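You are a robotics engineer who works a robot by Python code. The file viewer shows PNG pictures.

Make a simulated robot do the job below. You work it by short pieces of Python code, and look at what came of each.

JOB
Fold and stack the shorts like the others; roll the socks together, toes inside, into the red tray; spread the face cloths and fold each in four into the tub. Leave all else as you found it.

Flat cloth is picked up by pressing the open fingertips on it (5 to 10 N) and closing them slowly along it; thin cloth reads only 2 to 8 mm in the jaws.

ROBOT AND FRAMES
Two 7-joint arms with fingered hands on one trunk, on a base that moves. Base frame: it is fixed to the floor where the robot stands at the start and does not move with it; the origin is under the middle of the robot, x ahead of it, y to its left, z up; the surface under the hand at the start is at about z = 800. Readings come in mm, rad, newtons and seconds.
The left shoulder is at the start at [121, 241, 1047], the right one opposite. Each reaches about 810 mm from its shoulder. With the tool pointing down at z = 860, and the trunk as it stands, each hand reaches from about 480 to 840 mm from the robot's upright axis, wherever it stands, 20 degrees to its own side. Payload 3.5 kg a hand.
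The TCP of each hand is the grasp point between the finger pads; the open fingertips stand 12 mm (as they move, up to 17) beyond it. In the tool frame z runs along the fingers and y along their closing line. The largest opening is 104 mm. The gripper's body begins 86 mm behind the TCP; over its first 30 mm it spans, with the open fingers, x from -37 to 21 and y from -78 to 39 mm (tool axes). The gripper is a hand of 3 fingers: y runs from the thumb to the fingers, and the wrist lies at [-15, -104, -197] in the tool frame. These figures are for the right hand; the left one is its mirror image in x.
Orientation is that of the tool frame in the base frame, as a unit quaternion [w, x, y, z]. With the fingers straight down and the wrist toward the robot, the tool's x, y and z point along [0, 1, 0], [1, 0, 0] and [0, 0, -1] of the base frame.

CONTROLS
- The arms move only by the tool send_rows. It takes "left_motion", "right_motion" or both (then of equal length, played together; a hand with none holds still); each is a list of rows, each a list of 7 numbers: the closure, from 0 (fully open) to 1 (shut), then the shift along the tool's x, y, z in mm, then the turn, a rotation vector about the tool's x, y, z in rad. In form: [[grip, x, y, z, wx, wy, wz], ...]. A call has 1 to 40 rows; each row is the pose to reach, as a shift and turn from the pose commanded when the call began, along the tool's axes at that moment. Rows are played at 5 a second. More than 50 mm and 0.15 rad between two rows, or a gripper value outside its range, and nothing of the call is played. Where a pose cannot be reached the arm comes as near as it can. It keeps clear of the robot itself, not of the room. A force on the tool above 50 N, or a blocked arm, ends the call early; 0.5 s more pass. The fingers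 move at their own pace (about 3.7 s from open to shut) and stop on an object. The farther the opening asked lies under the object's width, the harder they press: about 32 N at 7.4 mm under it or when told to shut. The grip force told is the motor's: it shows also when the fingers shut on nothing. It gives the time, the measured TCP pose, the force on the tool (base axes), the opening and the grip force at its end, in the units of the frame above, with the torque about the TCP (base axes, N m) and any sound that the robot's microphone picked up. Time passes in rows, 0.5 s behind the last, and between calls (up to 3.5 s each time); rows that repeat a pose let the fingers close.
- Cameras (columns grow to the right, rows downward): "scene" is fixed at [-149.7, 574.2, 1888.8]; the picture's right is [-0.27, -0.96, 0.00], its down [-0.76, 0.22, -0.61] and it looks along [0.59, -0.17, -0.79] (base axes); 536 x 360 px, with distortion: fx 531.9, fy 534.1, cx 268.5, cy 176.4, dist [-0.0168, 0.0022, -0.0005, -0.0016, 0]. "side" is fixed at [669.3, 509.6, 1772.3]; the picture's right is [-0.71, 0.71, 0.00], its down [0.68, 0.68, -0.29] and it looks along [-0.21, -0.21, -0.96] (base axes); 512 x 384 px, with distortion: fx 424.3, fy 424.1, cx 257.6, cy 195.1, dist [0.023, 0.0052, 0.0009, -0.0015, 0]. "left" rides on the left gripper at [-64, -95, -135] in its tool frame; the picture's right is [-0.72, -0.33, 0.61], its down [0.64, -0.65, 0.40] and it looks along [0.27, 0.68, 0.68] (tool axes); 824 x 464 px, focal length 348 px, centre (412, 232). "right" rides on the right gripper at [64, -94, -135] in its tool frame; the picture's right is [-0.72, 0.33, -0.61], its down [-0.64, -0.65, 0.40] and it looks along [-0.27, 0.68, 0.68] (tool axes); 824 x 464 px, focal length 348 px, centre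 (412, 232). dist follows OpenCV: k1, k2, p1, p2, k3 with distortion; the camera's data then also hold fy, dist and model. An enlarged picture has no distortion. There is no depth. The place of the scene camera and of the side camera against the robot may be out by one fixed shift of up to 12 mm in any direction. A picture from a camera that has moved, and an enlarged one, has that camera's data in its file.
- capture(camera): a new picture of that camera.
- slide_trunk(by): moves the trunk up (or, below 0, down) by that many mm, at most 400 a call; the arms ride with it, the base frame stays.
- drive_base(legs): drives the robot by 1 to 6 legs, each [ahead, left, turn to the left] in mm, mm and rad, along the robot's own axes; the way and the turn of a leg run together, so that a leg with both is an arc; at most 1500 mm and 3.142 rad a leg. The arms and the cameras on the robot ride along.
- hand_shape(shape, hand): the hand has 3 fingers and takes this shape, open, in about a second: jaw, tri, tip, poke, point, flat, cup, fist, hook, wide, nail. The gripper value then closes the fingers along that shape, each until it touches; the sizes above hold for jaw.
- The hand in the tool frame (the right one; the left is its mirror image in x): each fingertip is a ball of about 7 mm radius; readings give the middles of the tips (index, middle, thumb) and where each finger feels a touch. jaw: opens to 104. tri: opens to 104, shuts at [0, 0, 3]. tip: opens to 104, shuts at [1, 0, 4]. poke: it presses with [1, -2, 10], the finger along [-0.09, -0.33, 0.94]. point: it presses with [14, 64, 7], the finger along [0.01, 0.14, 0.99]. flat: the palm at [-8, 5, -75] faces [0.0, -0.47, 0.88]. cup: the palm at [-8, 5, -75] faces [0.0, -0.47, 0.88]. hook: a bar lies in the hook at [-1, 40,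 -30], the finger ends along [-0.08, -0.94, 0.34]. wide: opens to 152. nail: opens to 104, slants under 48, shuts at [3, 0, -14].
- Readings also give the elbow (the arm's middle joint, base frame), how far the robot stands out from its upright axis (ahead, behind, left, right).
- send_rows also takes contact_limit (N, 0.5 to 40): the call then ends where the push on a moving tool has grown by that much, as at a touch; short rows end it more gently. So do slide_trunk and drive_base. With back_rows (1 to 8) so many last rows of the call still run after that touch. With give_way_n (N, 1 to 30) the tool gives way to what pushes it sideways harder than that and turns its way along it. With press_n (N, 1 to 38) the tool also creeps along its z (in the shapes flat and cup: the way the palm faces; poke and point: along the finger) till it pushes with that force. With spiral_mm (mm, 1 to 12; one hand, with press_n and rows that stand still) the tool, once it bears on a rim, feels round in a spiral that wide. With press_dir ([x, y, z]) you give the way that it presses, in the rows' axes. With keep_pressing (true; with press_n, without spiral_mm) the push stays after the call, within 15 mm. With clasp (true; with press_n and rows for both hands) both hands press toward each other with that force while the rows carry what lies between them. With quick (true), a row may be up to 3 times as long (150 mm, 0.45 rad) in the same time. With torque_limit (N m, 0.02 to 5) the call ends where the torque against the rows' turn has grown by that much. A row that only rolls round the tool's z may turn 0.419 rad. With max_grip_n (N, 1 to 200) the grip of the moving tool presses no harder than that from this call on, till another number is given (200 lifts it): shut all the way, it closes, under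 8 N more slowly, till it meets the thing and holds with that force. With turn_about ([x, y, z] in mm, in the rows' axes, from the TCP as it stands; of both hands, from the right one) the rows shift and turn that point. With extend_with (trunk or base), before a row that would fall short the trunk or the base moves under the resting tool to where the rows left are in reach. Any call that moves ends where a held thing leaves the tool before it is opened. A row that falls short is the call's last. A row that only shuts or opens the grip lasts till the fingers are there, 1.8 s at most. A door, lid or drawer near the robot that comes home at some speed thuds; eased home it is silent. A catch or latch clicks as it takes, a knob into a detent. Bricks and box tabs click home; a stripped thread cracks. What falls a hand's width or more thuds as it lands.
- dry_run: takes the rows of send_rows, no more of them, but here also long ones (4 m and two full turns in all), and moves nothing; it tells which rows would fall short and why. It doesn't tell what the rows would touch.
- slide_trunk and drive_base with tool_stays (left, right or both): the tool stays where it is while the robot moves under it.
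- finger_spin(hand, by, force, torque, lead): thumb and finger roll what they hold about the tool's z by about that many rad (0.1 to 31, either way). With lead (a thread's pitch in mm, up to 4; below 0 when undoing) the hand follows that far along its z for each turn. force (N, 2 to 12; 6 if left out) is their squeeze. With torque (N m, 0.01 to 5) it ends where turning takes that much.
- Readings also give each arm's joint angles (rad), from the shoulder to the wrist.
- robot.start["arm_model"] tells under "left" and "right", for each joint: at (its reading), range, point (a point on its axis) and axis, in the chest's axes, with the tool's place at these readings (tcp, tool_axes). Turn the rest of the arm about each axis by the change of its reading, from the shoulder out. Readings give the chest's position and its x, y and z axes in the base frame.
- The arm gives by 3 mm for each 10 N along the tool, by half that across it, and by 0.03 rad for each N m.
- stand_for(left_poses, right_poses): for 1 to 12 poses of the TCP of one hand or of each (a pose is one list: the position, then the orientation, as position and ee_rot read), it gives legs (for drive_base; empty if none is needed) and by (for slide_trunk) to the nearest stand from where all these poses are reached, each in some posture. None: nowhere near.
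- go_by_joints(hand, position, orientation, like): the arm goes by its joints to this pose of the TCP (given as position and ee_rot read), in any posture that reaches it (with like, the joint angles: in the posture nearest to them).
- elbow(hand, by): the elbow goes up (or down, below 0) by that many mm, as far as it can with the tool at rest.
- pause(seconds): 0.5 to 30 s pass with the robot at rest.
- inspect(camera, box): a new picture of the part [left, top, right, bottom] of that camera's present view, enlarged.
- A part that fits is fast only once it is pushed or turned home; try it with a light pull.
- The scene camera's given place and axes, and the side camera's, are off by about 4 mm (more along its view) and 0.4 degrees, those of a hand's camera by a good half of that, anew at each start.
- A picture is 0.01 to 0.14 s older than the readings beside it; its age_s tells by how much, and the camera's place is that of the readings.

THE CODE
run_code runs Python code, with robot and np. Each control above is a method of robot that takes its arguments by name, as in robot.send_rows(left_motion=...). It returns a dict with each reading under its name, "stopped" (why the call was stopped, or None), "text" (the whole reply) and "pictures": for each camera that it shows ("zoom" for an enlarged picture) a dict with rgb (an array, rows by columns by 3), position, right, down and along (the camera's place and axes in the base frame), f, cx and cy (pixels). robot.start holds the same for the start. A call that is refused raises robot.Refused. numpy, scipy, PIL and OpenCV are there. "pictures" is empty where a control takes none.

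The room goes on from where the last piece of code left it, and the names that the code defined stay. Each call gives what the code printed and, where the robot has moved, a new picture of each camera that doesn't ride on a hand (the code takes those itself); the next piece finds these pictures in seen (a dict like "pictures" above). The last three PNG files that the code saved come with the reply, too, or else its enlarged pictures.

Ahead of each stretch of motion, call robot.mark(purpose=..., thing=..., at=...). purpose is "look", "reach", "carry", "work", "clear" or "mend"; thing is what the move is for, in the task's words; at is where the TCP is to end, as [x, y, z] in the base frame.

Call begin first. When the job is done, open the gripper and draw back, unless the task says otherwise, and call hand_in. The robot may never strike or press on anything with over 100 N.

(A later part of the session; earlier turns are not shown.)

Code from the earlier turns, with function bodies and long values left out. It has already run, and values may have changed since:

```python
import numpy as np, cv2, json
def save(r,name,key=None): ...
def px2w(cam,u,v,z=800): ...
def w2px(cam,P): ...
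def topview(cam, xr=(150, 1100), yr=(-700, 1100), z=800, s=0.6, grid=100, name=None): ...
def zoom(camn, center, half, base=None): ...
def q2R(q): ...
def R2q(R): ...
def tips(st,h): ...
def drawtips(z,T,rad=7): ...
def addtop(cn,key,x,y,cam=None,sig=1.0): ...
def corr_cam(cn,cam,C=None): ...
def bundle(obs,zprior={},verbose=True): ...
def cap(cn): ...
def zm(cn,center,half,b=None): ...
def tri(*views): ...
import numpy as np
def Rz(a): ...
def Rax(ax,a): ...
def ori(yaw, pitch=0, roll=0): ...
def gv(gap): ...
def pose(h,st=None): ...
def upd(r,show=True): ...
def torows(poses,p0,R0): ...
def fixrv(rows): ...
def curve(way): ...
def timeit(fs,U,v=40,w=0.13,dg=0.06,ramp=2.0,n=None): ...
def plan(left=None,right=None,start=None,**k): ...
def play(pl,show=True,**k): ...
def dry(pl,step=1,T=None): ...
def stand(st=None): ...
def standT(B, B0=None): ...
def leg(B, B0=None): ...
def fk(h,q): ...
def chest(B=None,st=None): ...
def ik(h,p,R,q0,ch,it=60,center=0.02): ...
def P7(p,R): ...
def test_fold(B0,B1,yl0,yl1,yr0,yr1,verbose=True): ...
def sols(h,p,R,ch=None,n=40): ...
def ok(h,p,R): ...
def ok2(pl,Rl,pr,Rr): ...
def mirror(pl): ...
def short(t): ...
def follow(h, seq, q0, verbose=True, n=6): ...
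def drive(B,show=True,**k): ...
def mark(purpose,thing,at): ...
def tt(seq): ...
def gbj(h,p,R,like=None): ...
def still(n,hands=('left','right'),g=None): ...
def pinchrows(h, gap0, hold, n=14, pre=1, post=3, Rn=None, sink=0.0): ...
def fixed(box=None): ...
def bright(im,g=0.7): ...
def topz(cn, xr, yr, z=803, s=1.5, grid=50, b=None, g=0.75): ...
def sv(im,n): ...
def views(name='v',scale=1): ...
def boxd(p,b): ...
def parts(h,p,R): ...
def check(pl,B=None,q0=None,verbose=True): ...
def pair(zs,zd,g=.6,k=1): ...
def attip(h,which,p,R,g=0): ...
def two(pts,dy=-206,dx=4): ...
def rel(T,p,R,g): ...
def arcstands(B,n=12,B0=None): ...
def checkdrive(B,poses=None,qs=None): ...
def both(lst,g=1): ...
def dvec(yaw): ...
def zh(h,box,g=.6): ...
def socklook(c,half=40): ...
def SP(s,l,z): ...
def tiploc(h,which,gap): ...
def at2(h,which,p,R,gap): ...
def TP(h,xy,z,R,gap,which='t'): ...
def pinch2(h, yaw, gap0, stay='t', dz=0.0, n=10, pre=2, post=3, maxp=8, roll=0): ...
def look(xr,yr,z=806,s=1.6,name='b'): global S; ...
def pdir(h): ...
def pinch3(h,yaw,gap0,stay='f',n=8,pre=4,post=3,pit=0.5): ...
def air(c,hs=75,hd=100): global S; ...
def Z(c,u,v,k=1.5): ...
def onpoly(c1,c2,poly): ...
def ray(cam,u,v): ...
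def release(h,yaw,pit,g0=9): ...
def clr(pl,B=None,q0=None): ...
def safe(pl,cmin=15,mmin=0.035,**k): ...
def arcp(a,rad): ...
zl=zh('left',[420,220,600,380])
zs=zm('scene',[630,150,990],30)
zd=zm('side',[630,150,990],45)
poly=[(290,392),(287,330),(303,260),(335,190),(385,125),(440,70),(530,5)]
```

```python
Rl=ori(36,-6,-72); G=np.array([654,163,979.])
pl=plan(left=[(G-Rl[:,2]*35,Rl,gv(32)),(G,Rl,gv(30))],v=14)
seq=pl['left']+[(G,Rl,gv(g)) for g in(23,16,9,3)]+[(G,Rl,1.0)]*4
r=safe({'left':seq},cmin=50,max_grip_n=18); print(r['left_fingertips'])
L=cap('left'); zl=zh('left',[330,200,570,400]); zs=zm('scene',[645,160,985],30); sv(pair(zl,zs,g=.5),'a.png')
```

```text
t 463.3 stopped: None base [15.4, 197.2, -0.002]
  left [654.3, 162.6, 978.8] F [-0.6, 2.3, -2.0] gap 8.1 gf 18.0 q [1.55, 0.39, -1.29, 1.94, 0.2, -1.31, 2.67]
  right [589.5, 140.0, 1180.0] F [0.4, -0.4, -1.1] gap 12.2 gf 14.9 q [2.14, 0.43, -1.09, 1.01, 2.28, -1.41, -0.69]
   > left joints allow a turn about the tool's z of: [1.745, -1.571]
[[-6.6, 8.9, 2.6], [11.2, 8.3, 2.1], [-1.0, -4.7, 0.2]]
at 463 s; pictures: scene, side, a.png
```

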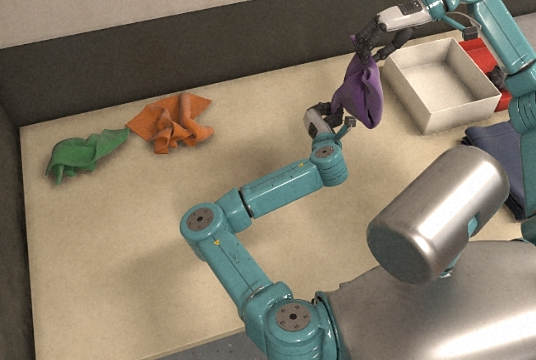

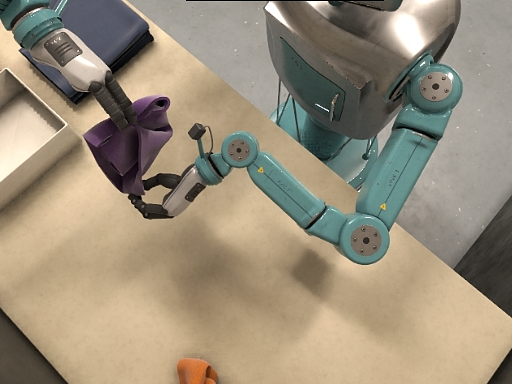

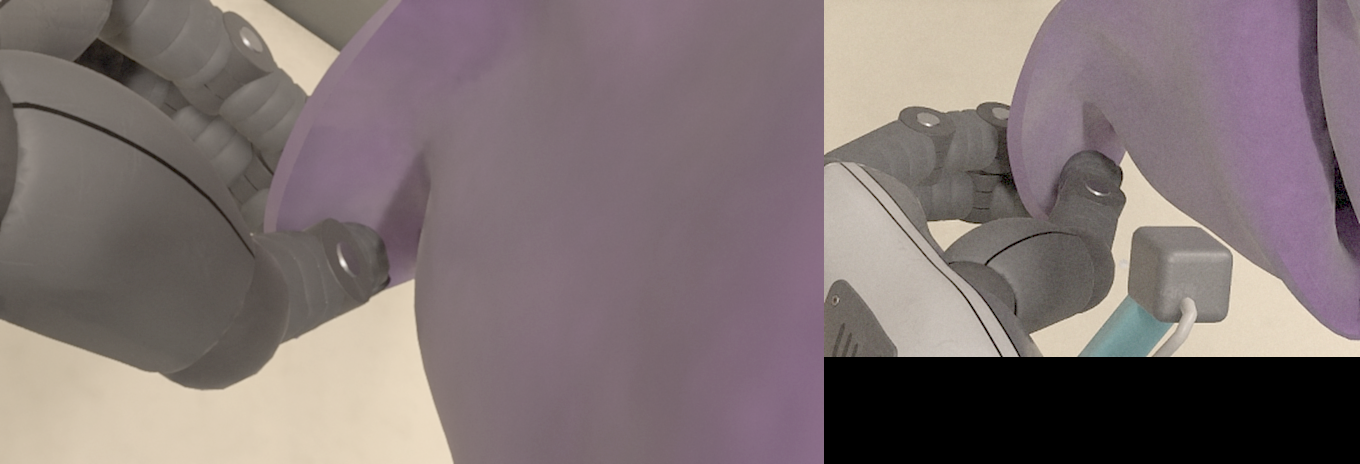

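```python
mark('mend','purple face cloth',[615,255,1200])
pl=plan(left=[((658,212,1022),ori(22,0,-50),1),((652,245,1095),ori(5,10,-20),1)],right=[((598,105,1145),ori(82,20),1),((608,100,1085),ori(72,14),1)],v=16,w=0.11)
print([round(np.linalg.norm(a[0]-b[0])) for a,b in zip(pl['left'],pl['right'])])
eL,eR=pl['left'][-1],pl['right'][-1]
for i,g in enumerate((14,22,30,38)):
    pl['left'].append((eL[0]+np.array([-1,0.5,4])*(i+1),eL[1],1.0)); pl['right'].append((eR[0],eR[1],gv(g)))
Rg=ori(-30,0,68)
p2=plan(left=[((615,255,1203),ori(0,14,0),1)],right=[((595,60,1050),ori(25,12,25),gv(44)),((575,70,1000),Rg,gv(44))],start={'left':pl['left'][-1],'right':pl['right'][-1]},v=16,w=0.13)
full={h:pl[h]+p2[h] for h in pl}; print(len(full['left'])); check(full)
r=safe(full,cmin=30); print(r['left_fingertips'],r['right_elbow'])
_=robot.capture(camera='left')
L,Rr,zs,zd=air([615,220,1000],85,110)
```

```text
[211, 204, 195, 187, 178, 169, 161, 155, 150, 149, 151, 152]
34
left clearance (115, 'elbow', 'table', 0) joint margin (np.float64(0.35), 6, 32) ikerr 0 q_end [ 2.46  0.28 -1.34  1.34  1.27 -1.66  1.02]
right clearance (118, 'elbow', 'stack', 33) joint margin (np.float64(0.1), 4, 33) ikerr 0 q_end [ 1.74  1.11 -1.41  2.42  0.43 -1.    2.6 ]
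t 470.6 stopped: None base [15.4, 197.2, -0.002]
  left [615.8, 255.5, 1203.2] F [0.4, 1.0, -1.1] gap 5.8 gf 17.7 q [2.46, 0.27, -1.32, 1.34, 1.26, -1.67, 1.01]
  right [575.8, 69.5, 999.6] F [1.5, 0.0, -3.4] gap 43.7 gf 0.0 q [1.7, 1.1, -1.36, 2.42, 0.44, -1.01, 2.58]
   > left joints allow a turn about the tool's z of: [1.571, -1.222]
   > right joints allow a turn about the tool's z of: [1.222, -1.047]
[[-6.8, 7.0, 3.4], [10.7, 4.3, 0.7], [-2.2, -6.3, 0.5]] [289.0, -301.0, 1032.0]
at 473 s; pictures: scene, side, a.png, b.png
```

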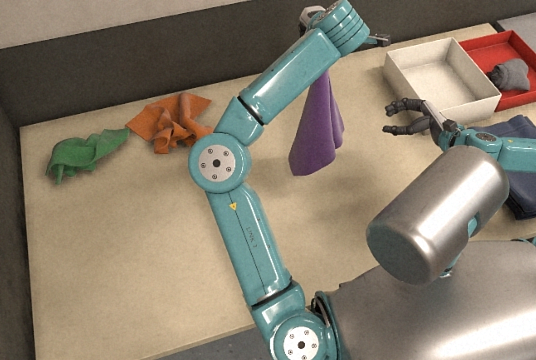

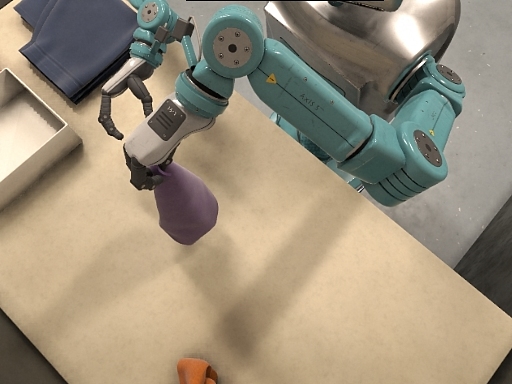

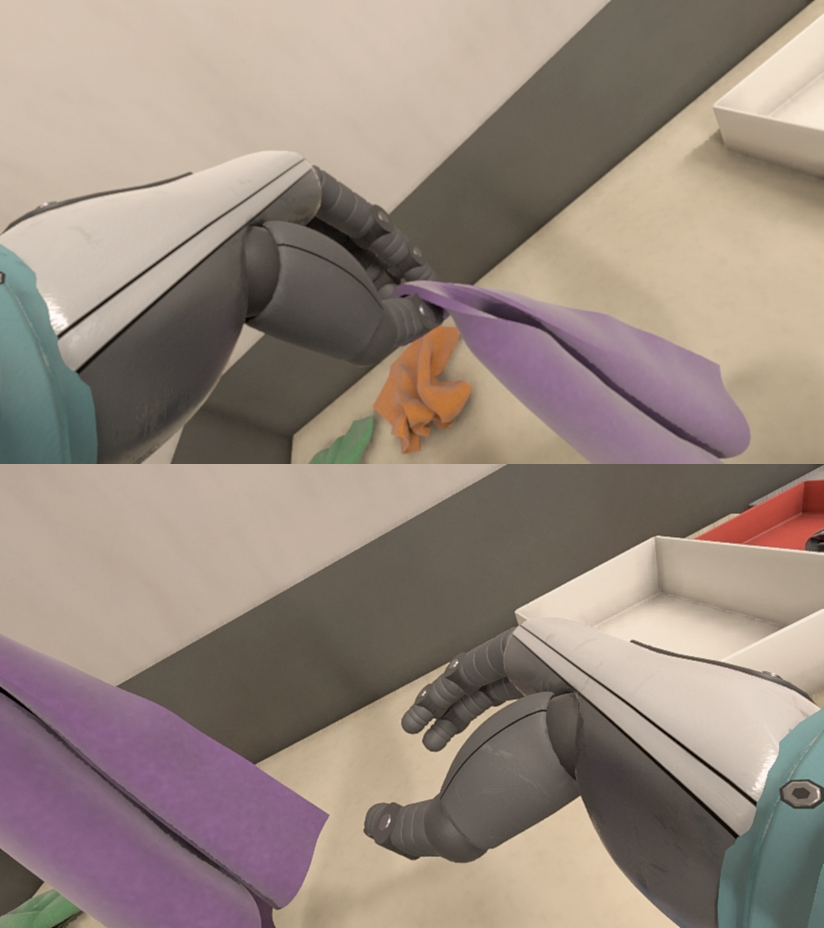

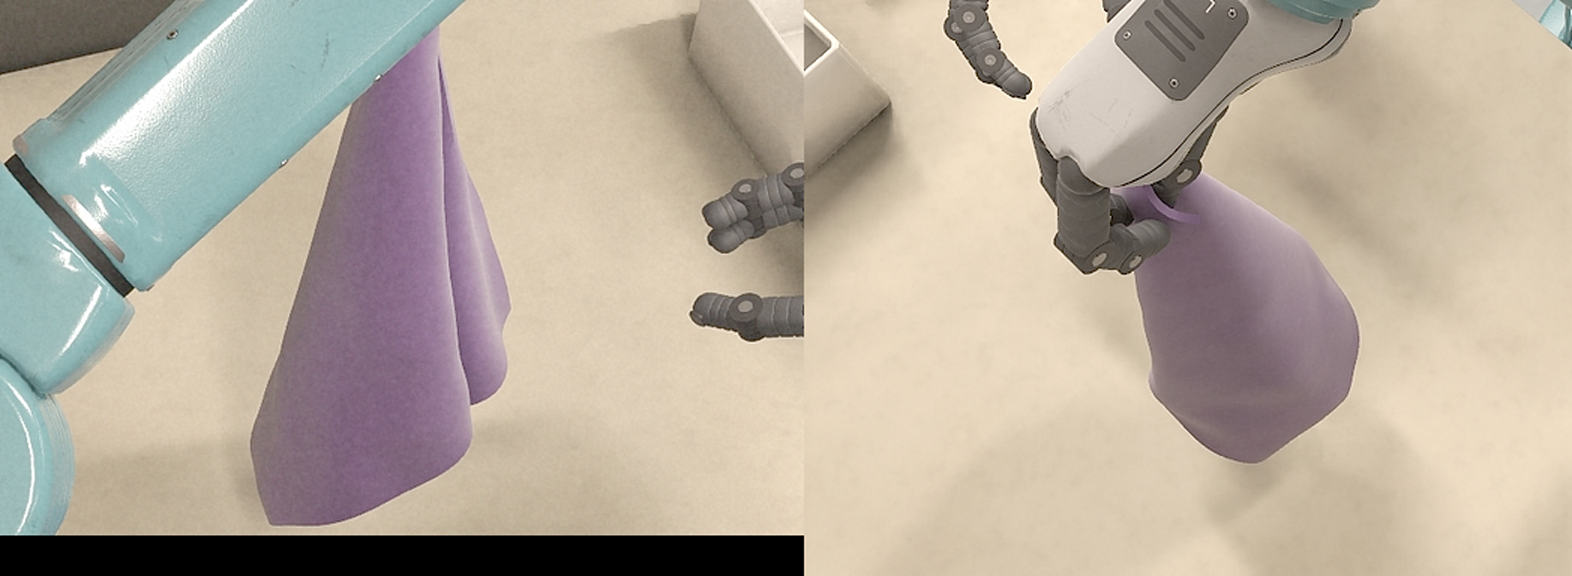

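```python
L=cap('left'); Rr=cap('right')
zr=zh('right',[100,270,400,464]); zl=zh('left',[540,290,824,464]); sv(pair(zr,zl,g=.55),'a.png')
zs=zm('scene',[615,220,930],45); sv(cv2.resize(bright(zs['rgb'],.5),None,fx=1.5,fy=1.5,interpolation=cv2.INTER_CUBIC),'b.png')
zl2=zh('left',[350,240,590,400]); sv(bright(zl2['rgb'],.55),'c.png')
```

```text
at 475 s; pictures: a.png, b.png, c.png
```

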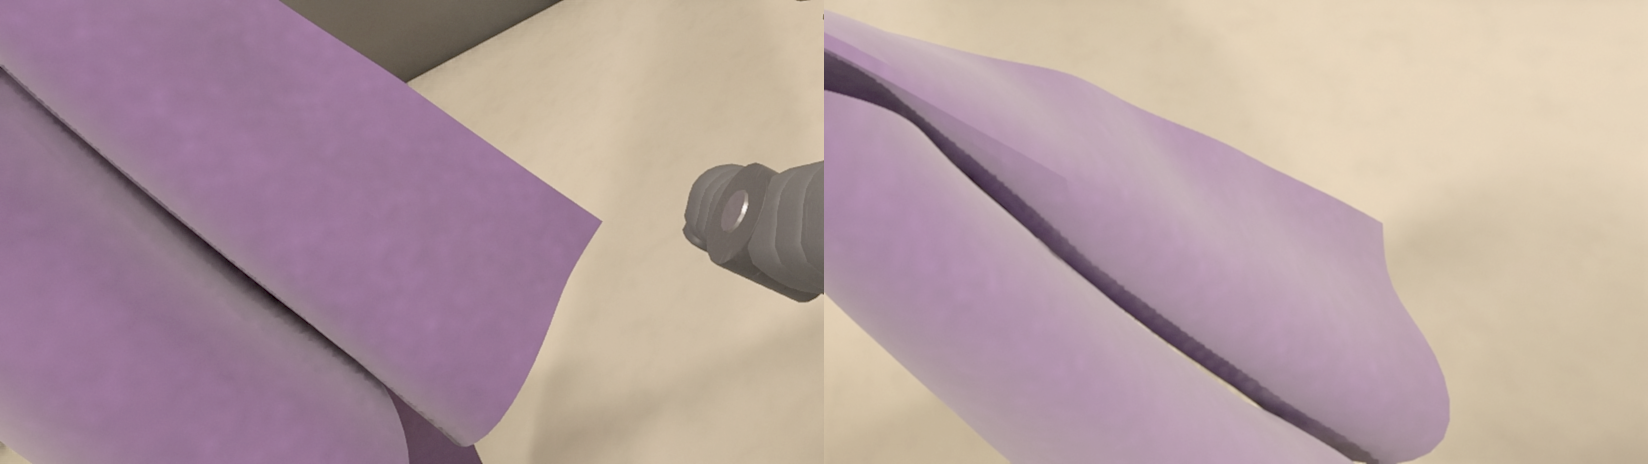

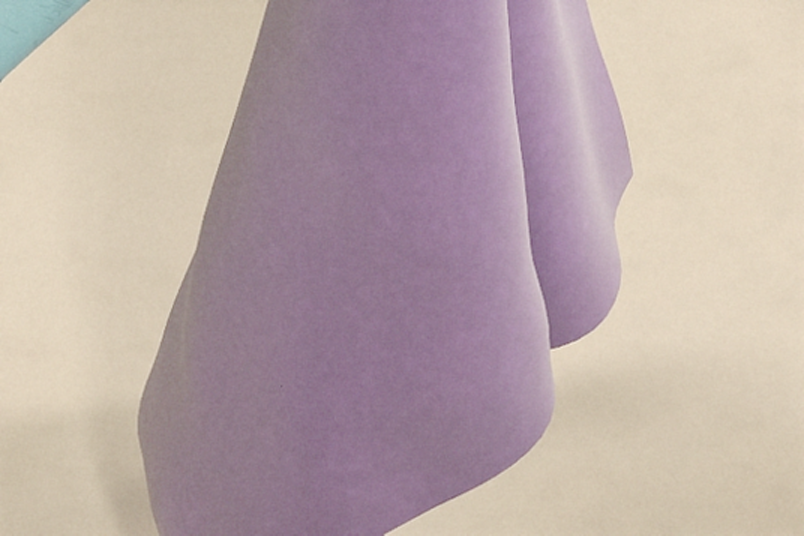

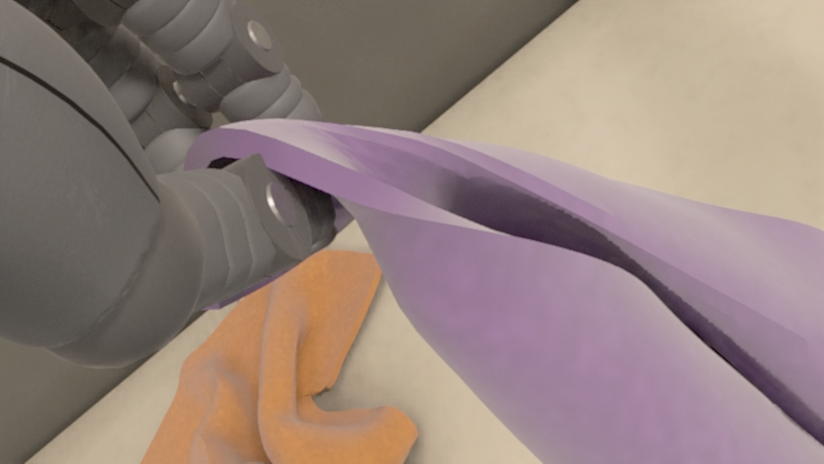

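```python
Pc,e=tri((zr,601,221),(zl,559,223),(zs,632/1.5,173/1.5)); print('corner',Pc,e)
poly=[(559,223),(562,270),(580,310),(615,360),(625,410),(605,445),(570,462),(545,460)]
for uv in[(570,272),(548,335),(520,395),(490,437),(468,445)]: print('low',onpoly((zr,*uv),zl,poly))
poly=[(559,223),(480,188),(400,143),(320,105),(240,70),(150,55),(60,30)]
for uv in[(500,150),(400,80),(300,12)]: print('up',onpoly((zr,*uv),zl,poly))
sv(np.hstack([bright(zm('side',[615,250,950],60)['rgb'],.45),bright(cv2.resize(Rr['rgb'],(682,384)),.5)]),'a.png')
```

```text
corner [620.9 154.7 942.1] [0.9, 1.6, 1.3]
low (array([609.5, 165.1, 939.4]), 0.1)
low (array([592.3, 170.7, 938.7]), 0.1)
low (array([578.4, 177.9, 938. ]), 0.1)
low (array([573.7, 189.9, 933.3]), 0.0)
low (array([573.4, 196.1, 934.2]), 0.0)
up (array([632.8, 169.5, 973.6]), 0.0)
up (array([ 635.9,  178.1, 1008.6]), 0.0)
up (array([ 640.7,  187.9, 1038.7]), 0.0)
at 475 s; pictures: a.png
```

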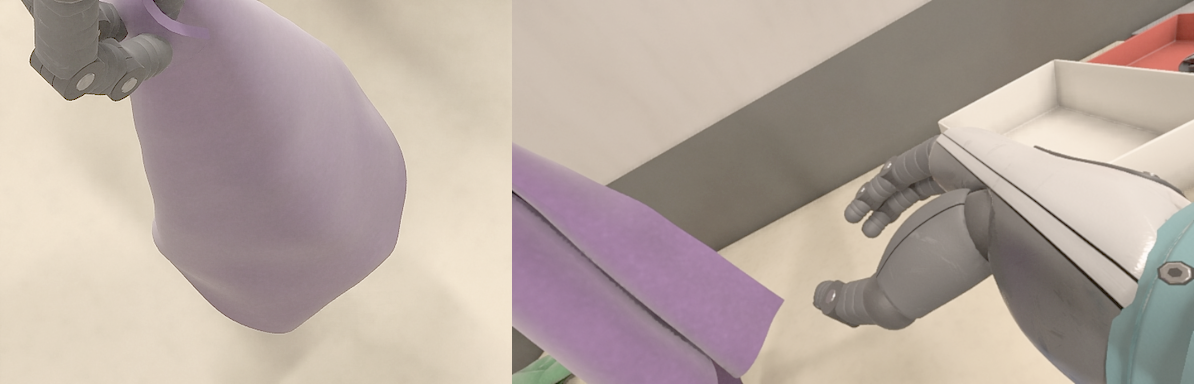

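```python
pl_,_=pose('left'); pn=np.array([652,238,1194.]); dy=-60
Cn=pn+Rz(dy)@(Pc-pl_); G=Cn+dvec(91)*22+[0,0,20]; Rg=ori(0,0,70); print(Cn.round(),G.round())
pl=plan(left=[(pn,ori(dy,14),1)],right=[(G-Rg[:,2]*85,Rg,gv(38))],v=12,w=0.075); print(len(pl['left']))
r=safe(pl,cmin=30)
_=robot.capture(camera='left')
L,Rr,zs,zd=air([590,190,970],60,75)
```

```text
[567. 183. 933.] [567. 205. 953.]
16
t 478.3 stopped: None base [15.4, 197.2, -0.002]
  left [651.7, 238.1, 1193.3] F [-0.1, 1.1, -0.6] gap 5.1 gf 18.4 q [2.23, 0.22, -1.0, 0.8, 1.71, -1.46, -0.3]
  right [566.8, 125.2, 982.7] F [1.6, -0.6, -2.8] gap 38.4 gf 0.0 q [1.84, 1.06, -1.61, 2.13, 0.94, -0.29, 1.97]
   > left joints allow a turn about the tool's z of: [0.175, -1.745]
   > right joints allow a turn about the tool's z of: [2.793, -6.283]
at 480 s; pictures: scene, side, a.png, b.png
```

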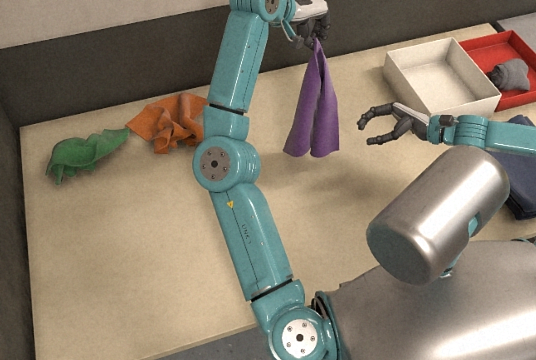

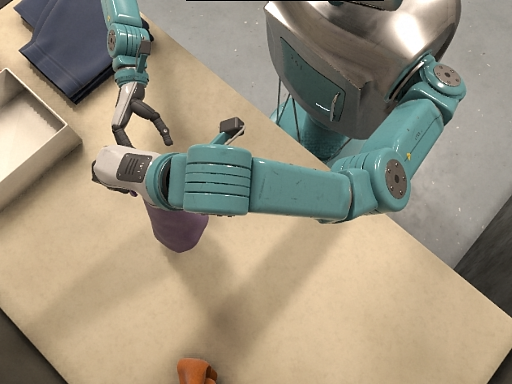

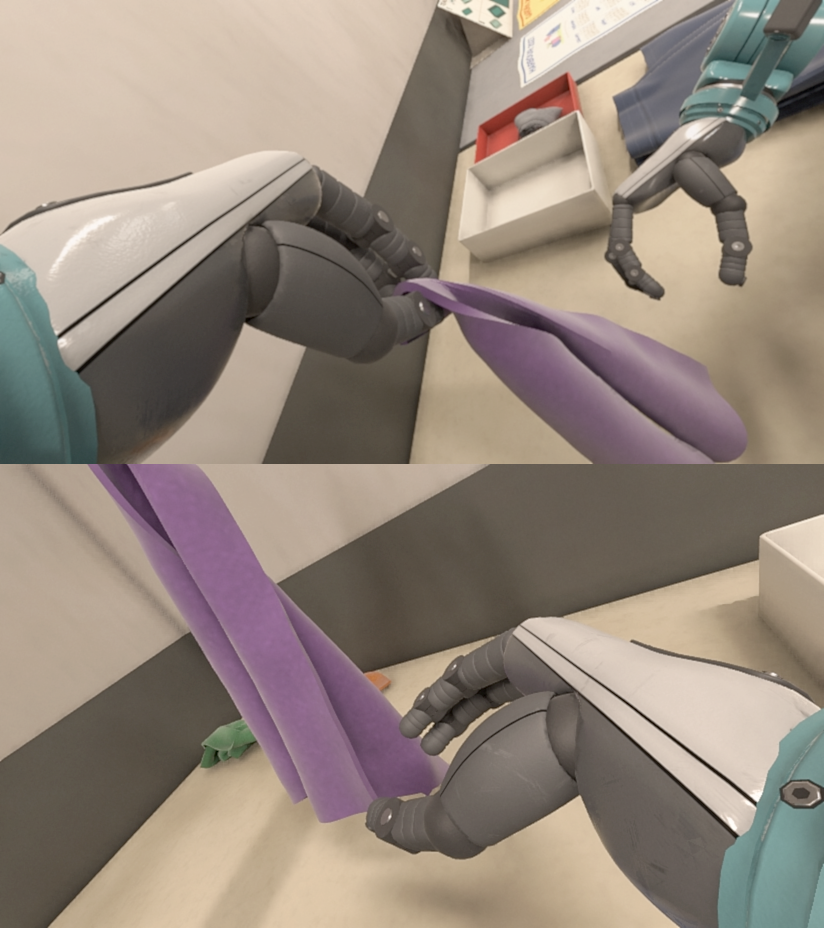

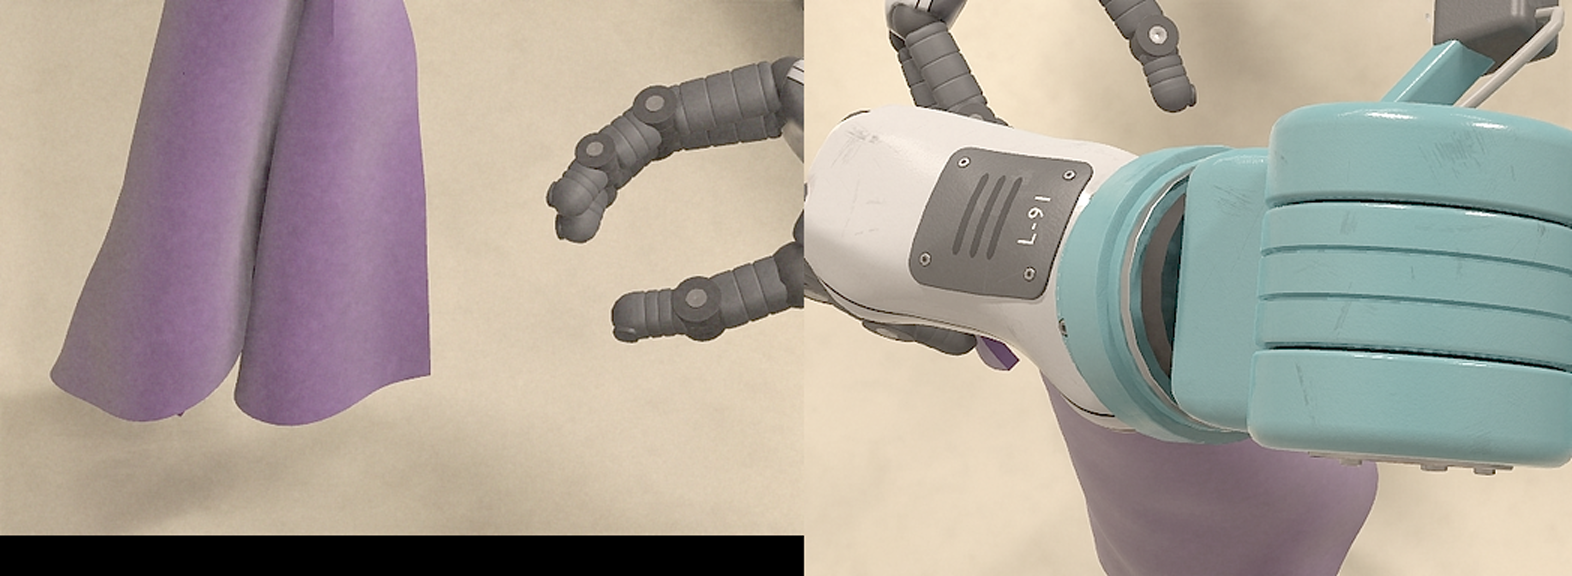

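```python
L,Rr,zs,zd=air([590,190,970],60,75)
zr=zh('right',[270,250,450,400]); zl=zh('left',[600,300,800,464]); sv(pair(zr,zl,g=.5),'a.png')
```

```text
at 480 s; pictures: b.png, a.png
```

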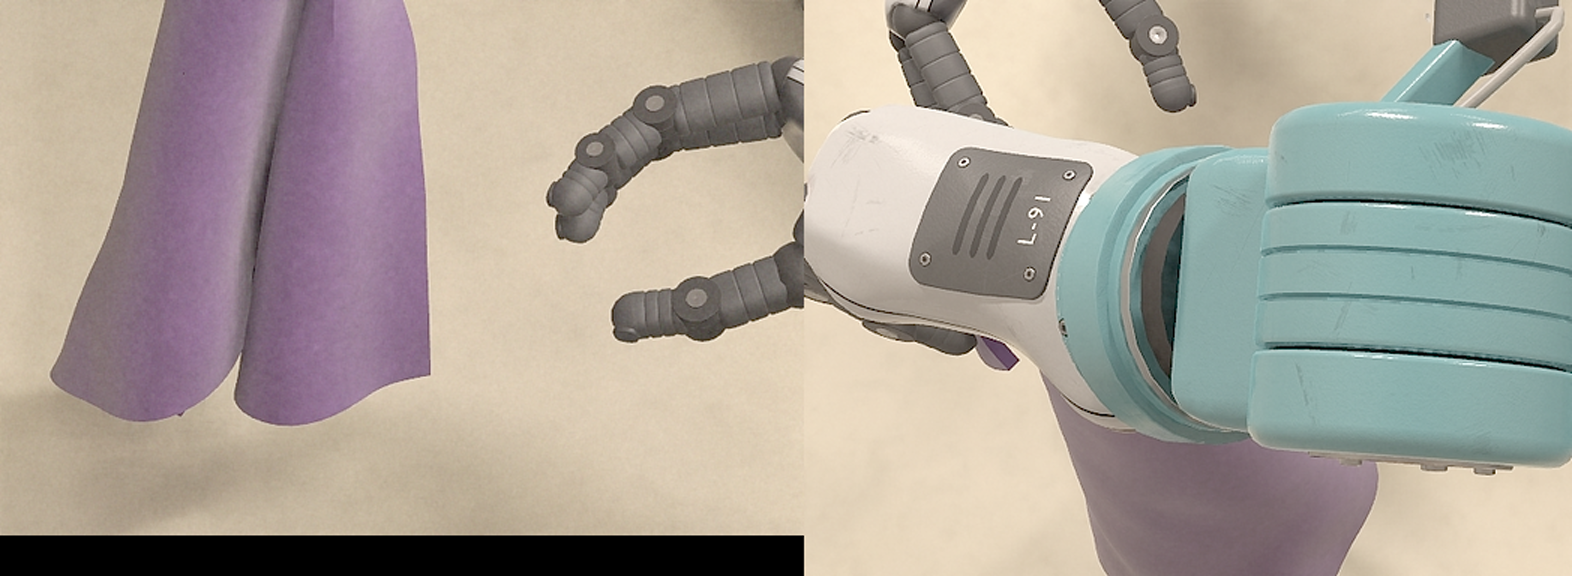

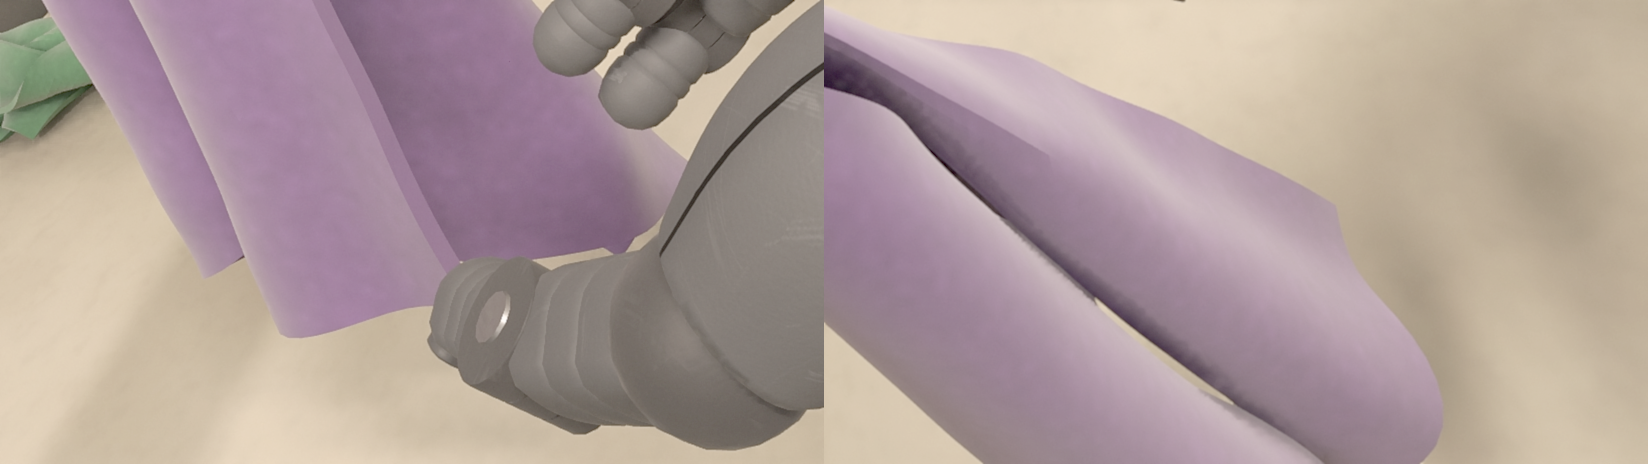

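```python
Pc,e=tri((zl,1336-824,205),Z(zs,430,374)); print('corner',Pc,e,w2px(zr,Pc).round())
poly=[(475,310),(445,255),(405,180),(365,90),(320,0)]
for uv in[(430,340),(429,290),(426,230)]: print('up',onpoly(Z(zs,*uv),zr,poly))
poly=[(475,310),(410,306),(350,322),(300,337),(282,333)]
for uv in[(385,384),(345,408),(300,424)]: print('low',onpoly(Z(zs,*uv),zr,poly))
```

```text
corner [574.1 183.7 931.5] [0.7, 0.7] [[454. 301.]]
up (array([579.7, 182.3, 943.4]), 0.1)
up (array([585.3, 182.9, 963.8]), 0.1)
up (array([593.1, 183.7, 986.5]), 0.1)
low (array([574.9, 199.1, 929.2]), 0.8)
low (array([571. , 215.5, 927.1]), 0.0)
low (array([575.3, 230. , 918.1]), 0.0)
at 480 s; pictures: none, as the robot has not moved
```

```python
Rg=ori(2,0,75); G=np.array([579,206,953.])
pl=plan(right=[(G-Rg[:,2]*40,Rg,gv(36)),(G,Rg,gv(32))],v=14)
seq=pl['right']+[(G,Rg,gv(g)) for g in(25,18,11,4)]+[(G,Rg,1.0)]*4
r=safe({'right':seq},cmin=30,max_grip_n=18); print(r['right_fingertips'])
Rr=cap('right'); zr=zh('right',[270,200,510,400]); zs=zm('scene',[579,200,960],30); sv(pair(zr,zs,g=.5),'a.png')
print(np.linalg.norm(pose('left')[0]-pose('right')[0]))
```

```text
t 485.9 stopped: None base [15.4, 197.2, -0.002]
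  left [651.7, 238.3, 1193.3] F [0.2, 0.6, -0.6] gap 5.1 gf 18.5 q [2.23, 0.22, -1.0, 0.8, 1.71, -1.46, -0.3]
  right [578.9, 206.2, 953.0] F [1.6, -0.7, -2.9] gap 4.6 gf 17.6 q [1.52, 0.79, -1.38, 2.01, 0.59, -0.35, 2.18]
   > right joints allow a turn about the tool's z of: [2.793, -6.283]
[[6.4, 8.6, 3.9], [-11.0, 7.1, 1.9], [1.5, -6.5, 1.2]]
253.12909749769975
at 486 s; pictures: scene, side, a.png
```

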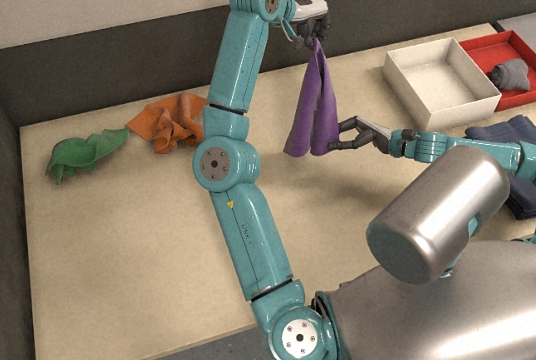

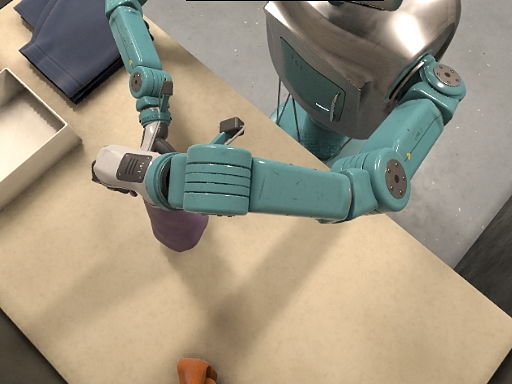

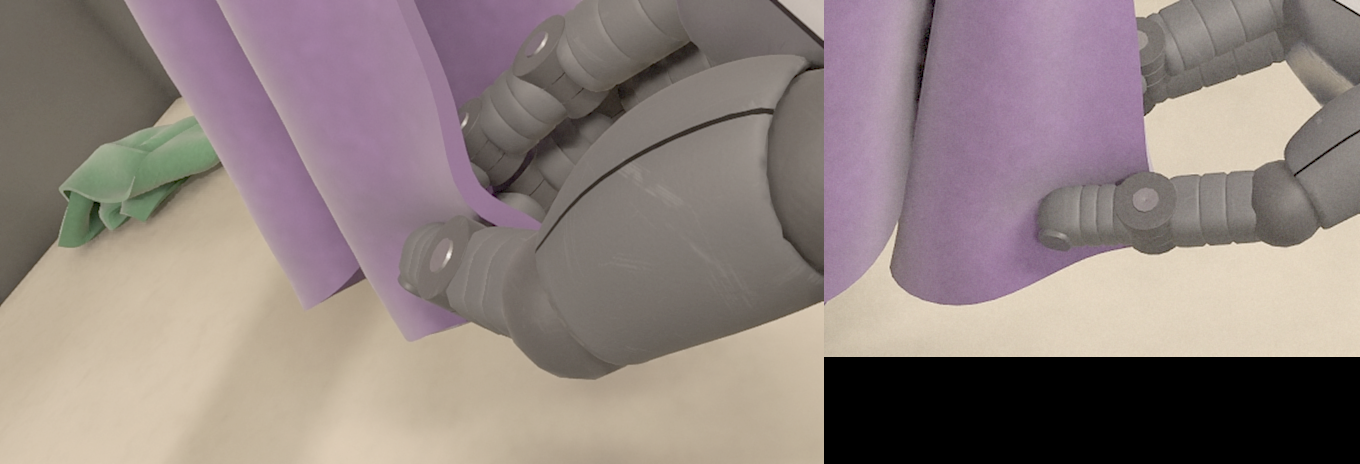

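```python
pl=plan(left=[((610,275,1187),ori(-40,10),1),((530,310,1152),ori(-15,2),1),((448,320,1112),ori(0,-6),1)],
        right=[((555,135,1003),ori(2,0,58),1),((505,85,1078),ori(0,-2,28),1),((448,75,1112),ori(0,-6,0),1)],v=18,w=0.1)
print([round(np.linalg.norm(a[0]-b[0])) for a,b in zip(pl['left'],pl['right'])])
q=check(pl); print(dry(pl)[:200])
W=[(452,1076,-8),(505,1052,-12),(580,985,-16),(650,895,-19),(704,828,-22),(690,870,-14),(620,935,-4),(520,915,4),(465,865,6),(448,830,4)]
p2=plan(left=[((x,320,z),ori(0,p),1) for x,z,p in W],right=[((x,75,z),ori(0,p),1) for x,z,p in W],start={'left':pl['left'][-1],'right':pl['right'][-1]},v=20)
check(p2,q0=q)
```

```text
[252, 249, 245, 242, 240, 238, 237, 235, 234, 235, 236, 238, 238, 239, 241, 243, 244, 245, 245]
left clearance (278, 'elbow', 'leftwall', 16) joint margin (np.float64(0.09), 6, 17) ikerr 0 q_end [ 2.39  0.6  -1.19  1.97  1.72 -1.92  1.39]
right clearance (60, 'elbow', 'stack', 0) joint margin (np.float64(0.2), 1, 18) ikerr 0 q_end [ 2.77  0.64 -1.65  1.96  1.91 -1.59  1.31]
every row is in reach
left fingertips at the last pose, as now bent (base frame): [[457.0, 313.0, 1109.0], [453.0, 331.0, 1111.0], [442.0, 317.0, 1112.0]]
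right fingertips at the last pose, as now ben
left clearance (85, 'palm', 'table', 20) joint margin (np.float64(0.03), 4, 36) ikerr 13 q_end [ 1.76  0.68 -1.63  2.48  0.76 -1.73  1.76]
right clearance (85, 'palm', 'table', 20) joint margin (np.float64(0.03), 4, 36) ikerr 12 q_end [ 2.27  0.54 -2.12  2.48  0.87 -1.39  2.08]
at 486 s; pictures: scene, side
```

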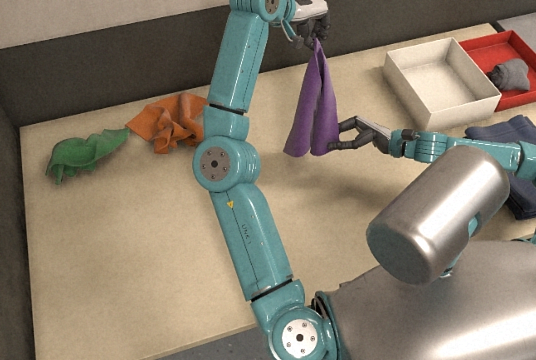

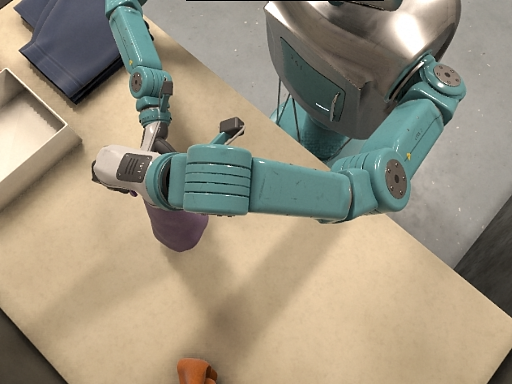

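```python
mark('work','purple face cloth',[466,320,1105])
pl=plan(left=[((612,275,1187),ori(-40,10),1),((540,310,1150),ori(-15,4),1),((468,320,1105),ori(0,-2),1)],
        right=[((558,135,1003),ori(2,2,58),1),((515,85,1074),ori(0,2,28),1),((468,75,1105),ori(0,-2,0),1)],v=18,w=0.1)
r=safe(pl,cmin=30); print(r['left_fingertips'],r['right_fingertips'])
_=robot.capture(camera='left')
L,Rr,zs,zd=air([468,198,950],100,120)
```

```text
t 490.0 stopped: None base [15.4, 197.2, -0.002]
  left [468.4, 320.5, 1105.7] F [0.7, 0.2, 0.2] gap 5.3 gf 17.6 q [2.5, 0.65, -1.37, 1.99, 1.7, -1.76, 1.35]
  right [469.0, 74.1, 1105.1] F [0.8, -0.4, -0.4] gap 3.0 gf 18.3 q [2.7, 0.65, -1.61, 1.98, 1.78, -1.59, 1.33]
   > left joints allow a turn about the tool's z of: [2.618, -1.745]
   > right joints allow a turn about the tool's z of: [1.745, -2.618]
[[-7.8, 7.3, 2.5], [10.8, 6.2, 0.1], [-2.2, -5.6, 1.5]] [[4.2, 8.9, 4.3], [-10.4, 5.3, 2.9], [0.2, -4.8, 1.8]]
at 492 s; pictures: scene, side, a.png, b.png
```

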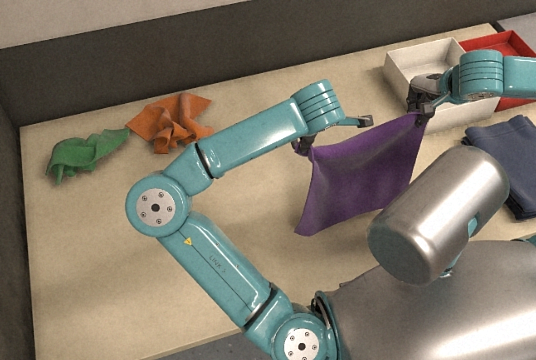

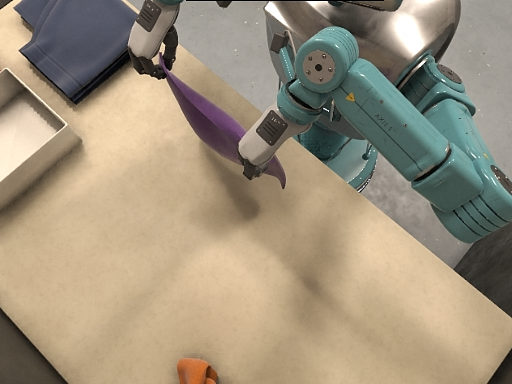

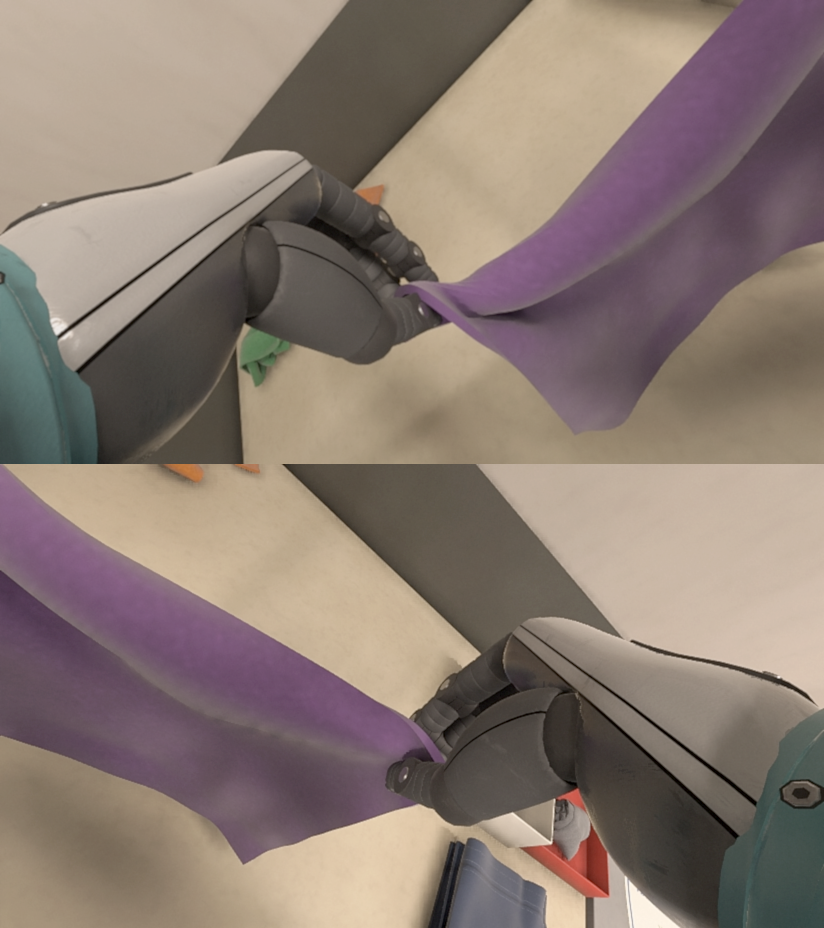

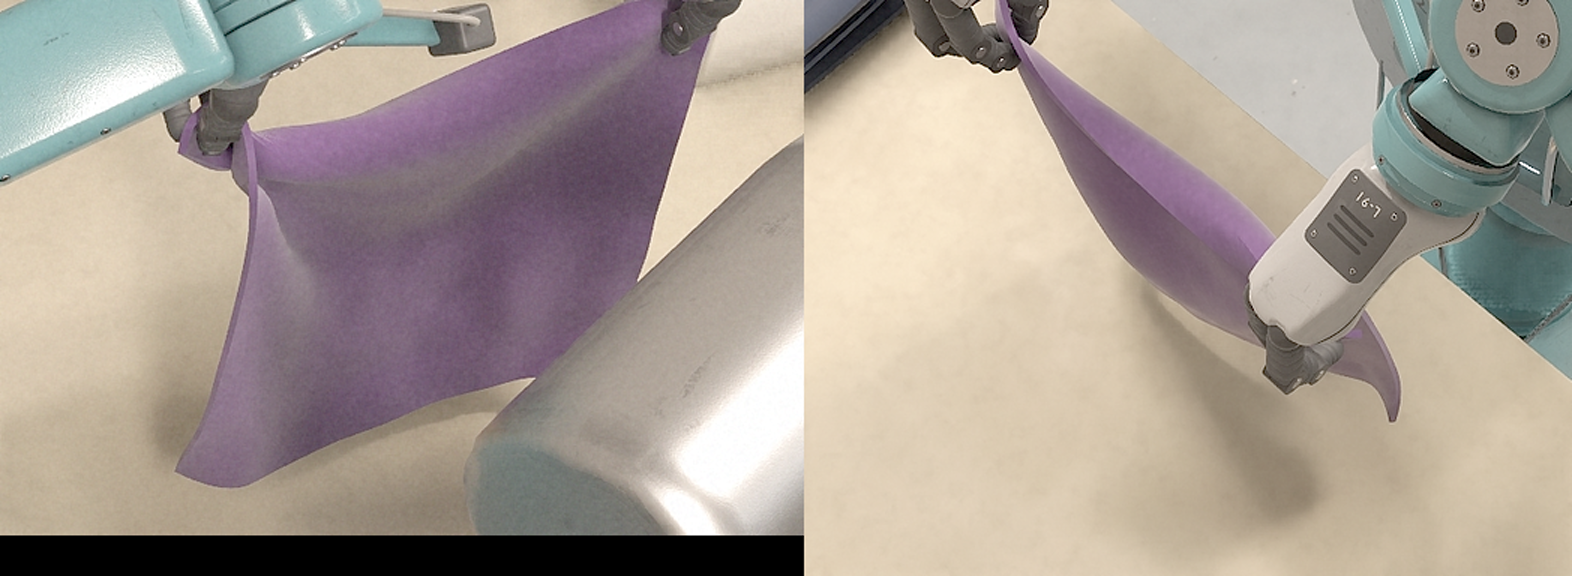

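```python
pl=plan(left=[((466,324,1098),ori(-88,10),1)],right=[((468,74,1098),ori(0,-3),1)],v=10,w=0.13)
r=safe(pl,cmin=30); print(r['left_fingertips'])
_=robot.capture(camera='left')
L,Rr,zs,zd=air([468,198,950],100,120)
zl=zh('left',[330,220,570,400]); zs2=zm('scene',[466,322,1080],24); sv(pair(zl,zs2,g=.55),'c.png')
```

```text
t 495.0 stopped: None base [15.4, 197.2, -0.002]
  left [466.4, 323.7, 1098.3] F [0.9, -2.4, -0.4] gap 5.1 gf 17.6 q [2.0, 0.82, -0.99, 1.78, 2.18, -1.45, -0.36]
  right [467.7, 75.0, 1098.4] F [0.4, 3.0, -0.4] gap 3.0 gf 18.3 q [2.68, 0.66, -1.61, 2.0, 1.78, -1.58, 1.34]
   > left joints allow a turn about the tool's z of: [1.571, -3.84]
   > right joints allow a turn about the tool's z of: [1.92, -2.618]
[[-7.9, 10.8, 4.1], [10.9, 3.2, 1.5], [-3.5, -4.8, 0.8]]
at 496 s; pictures: scene, side, a.png, b.png, c.png
```

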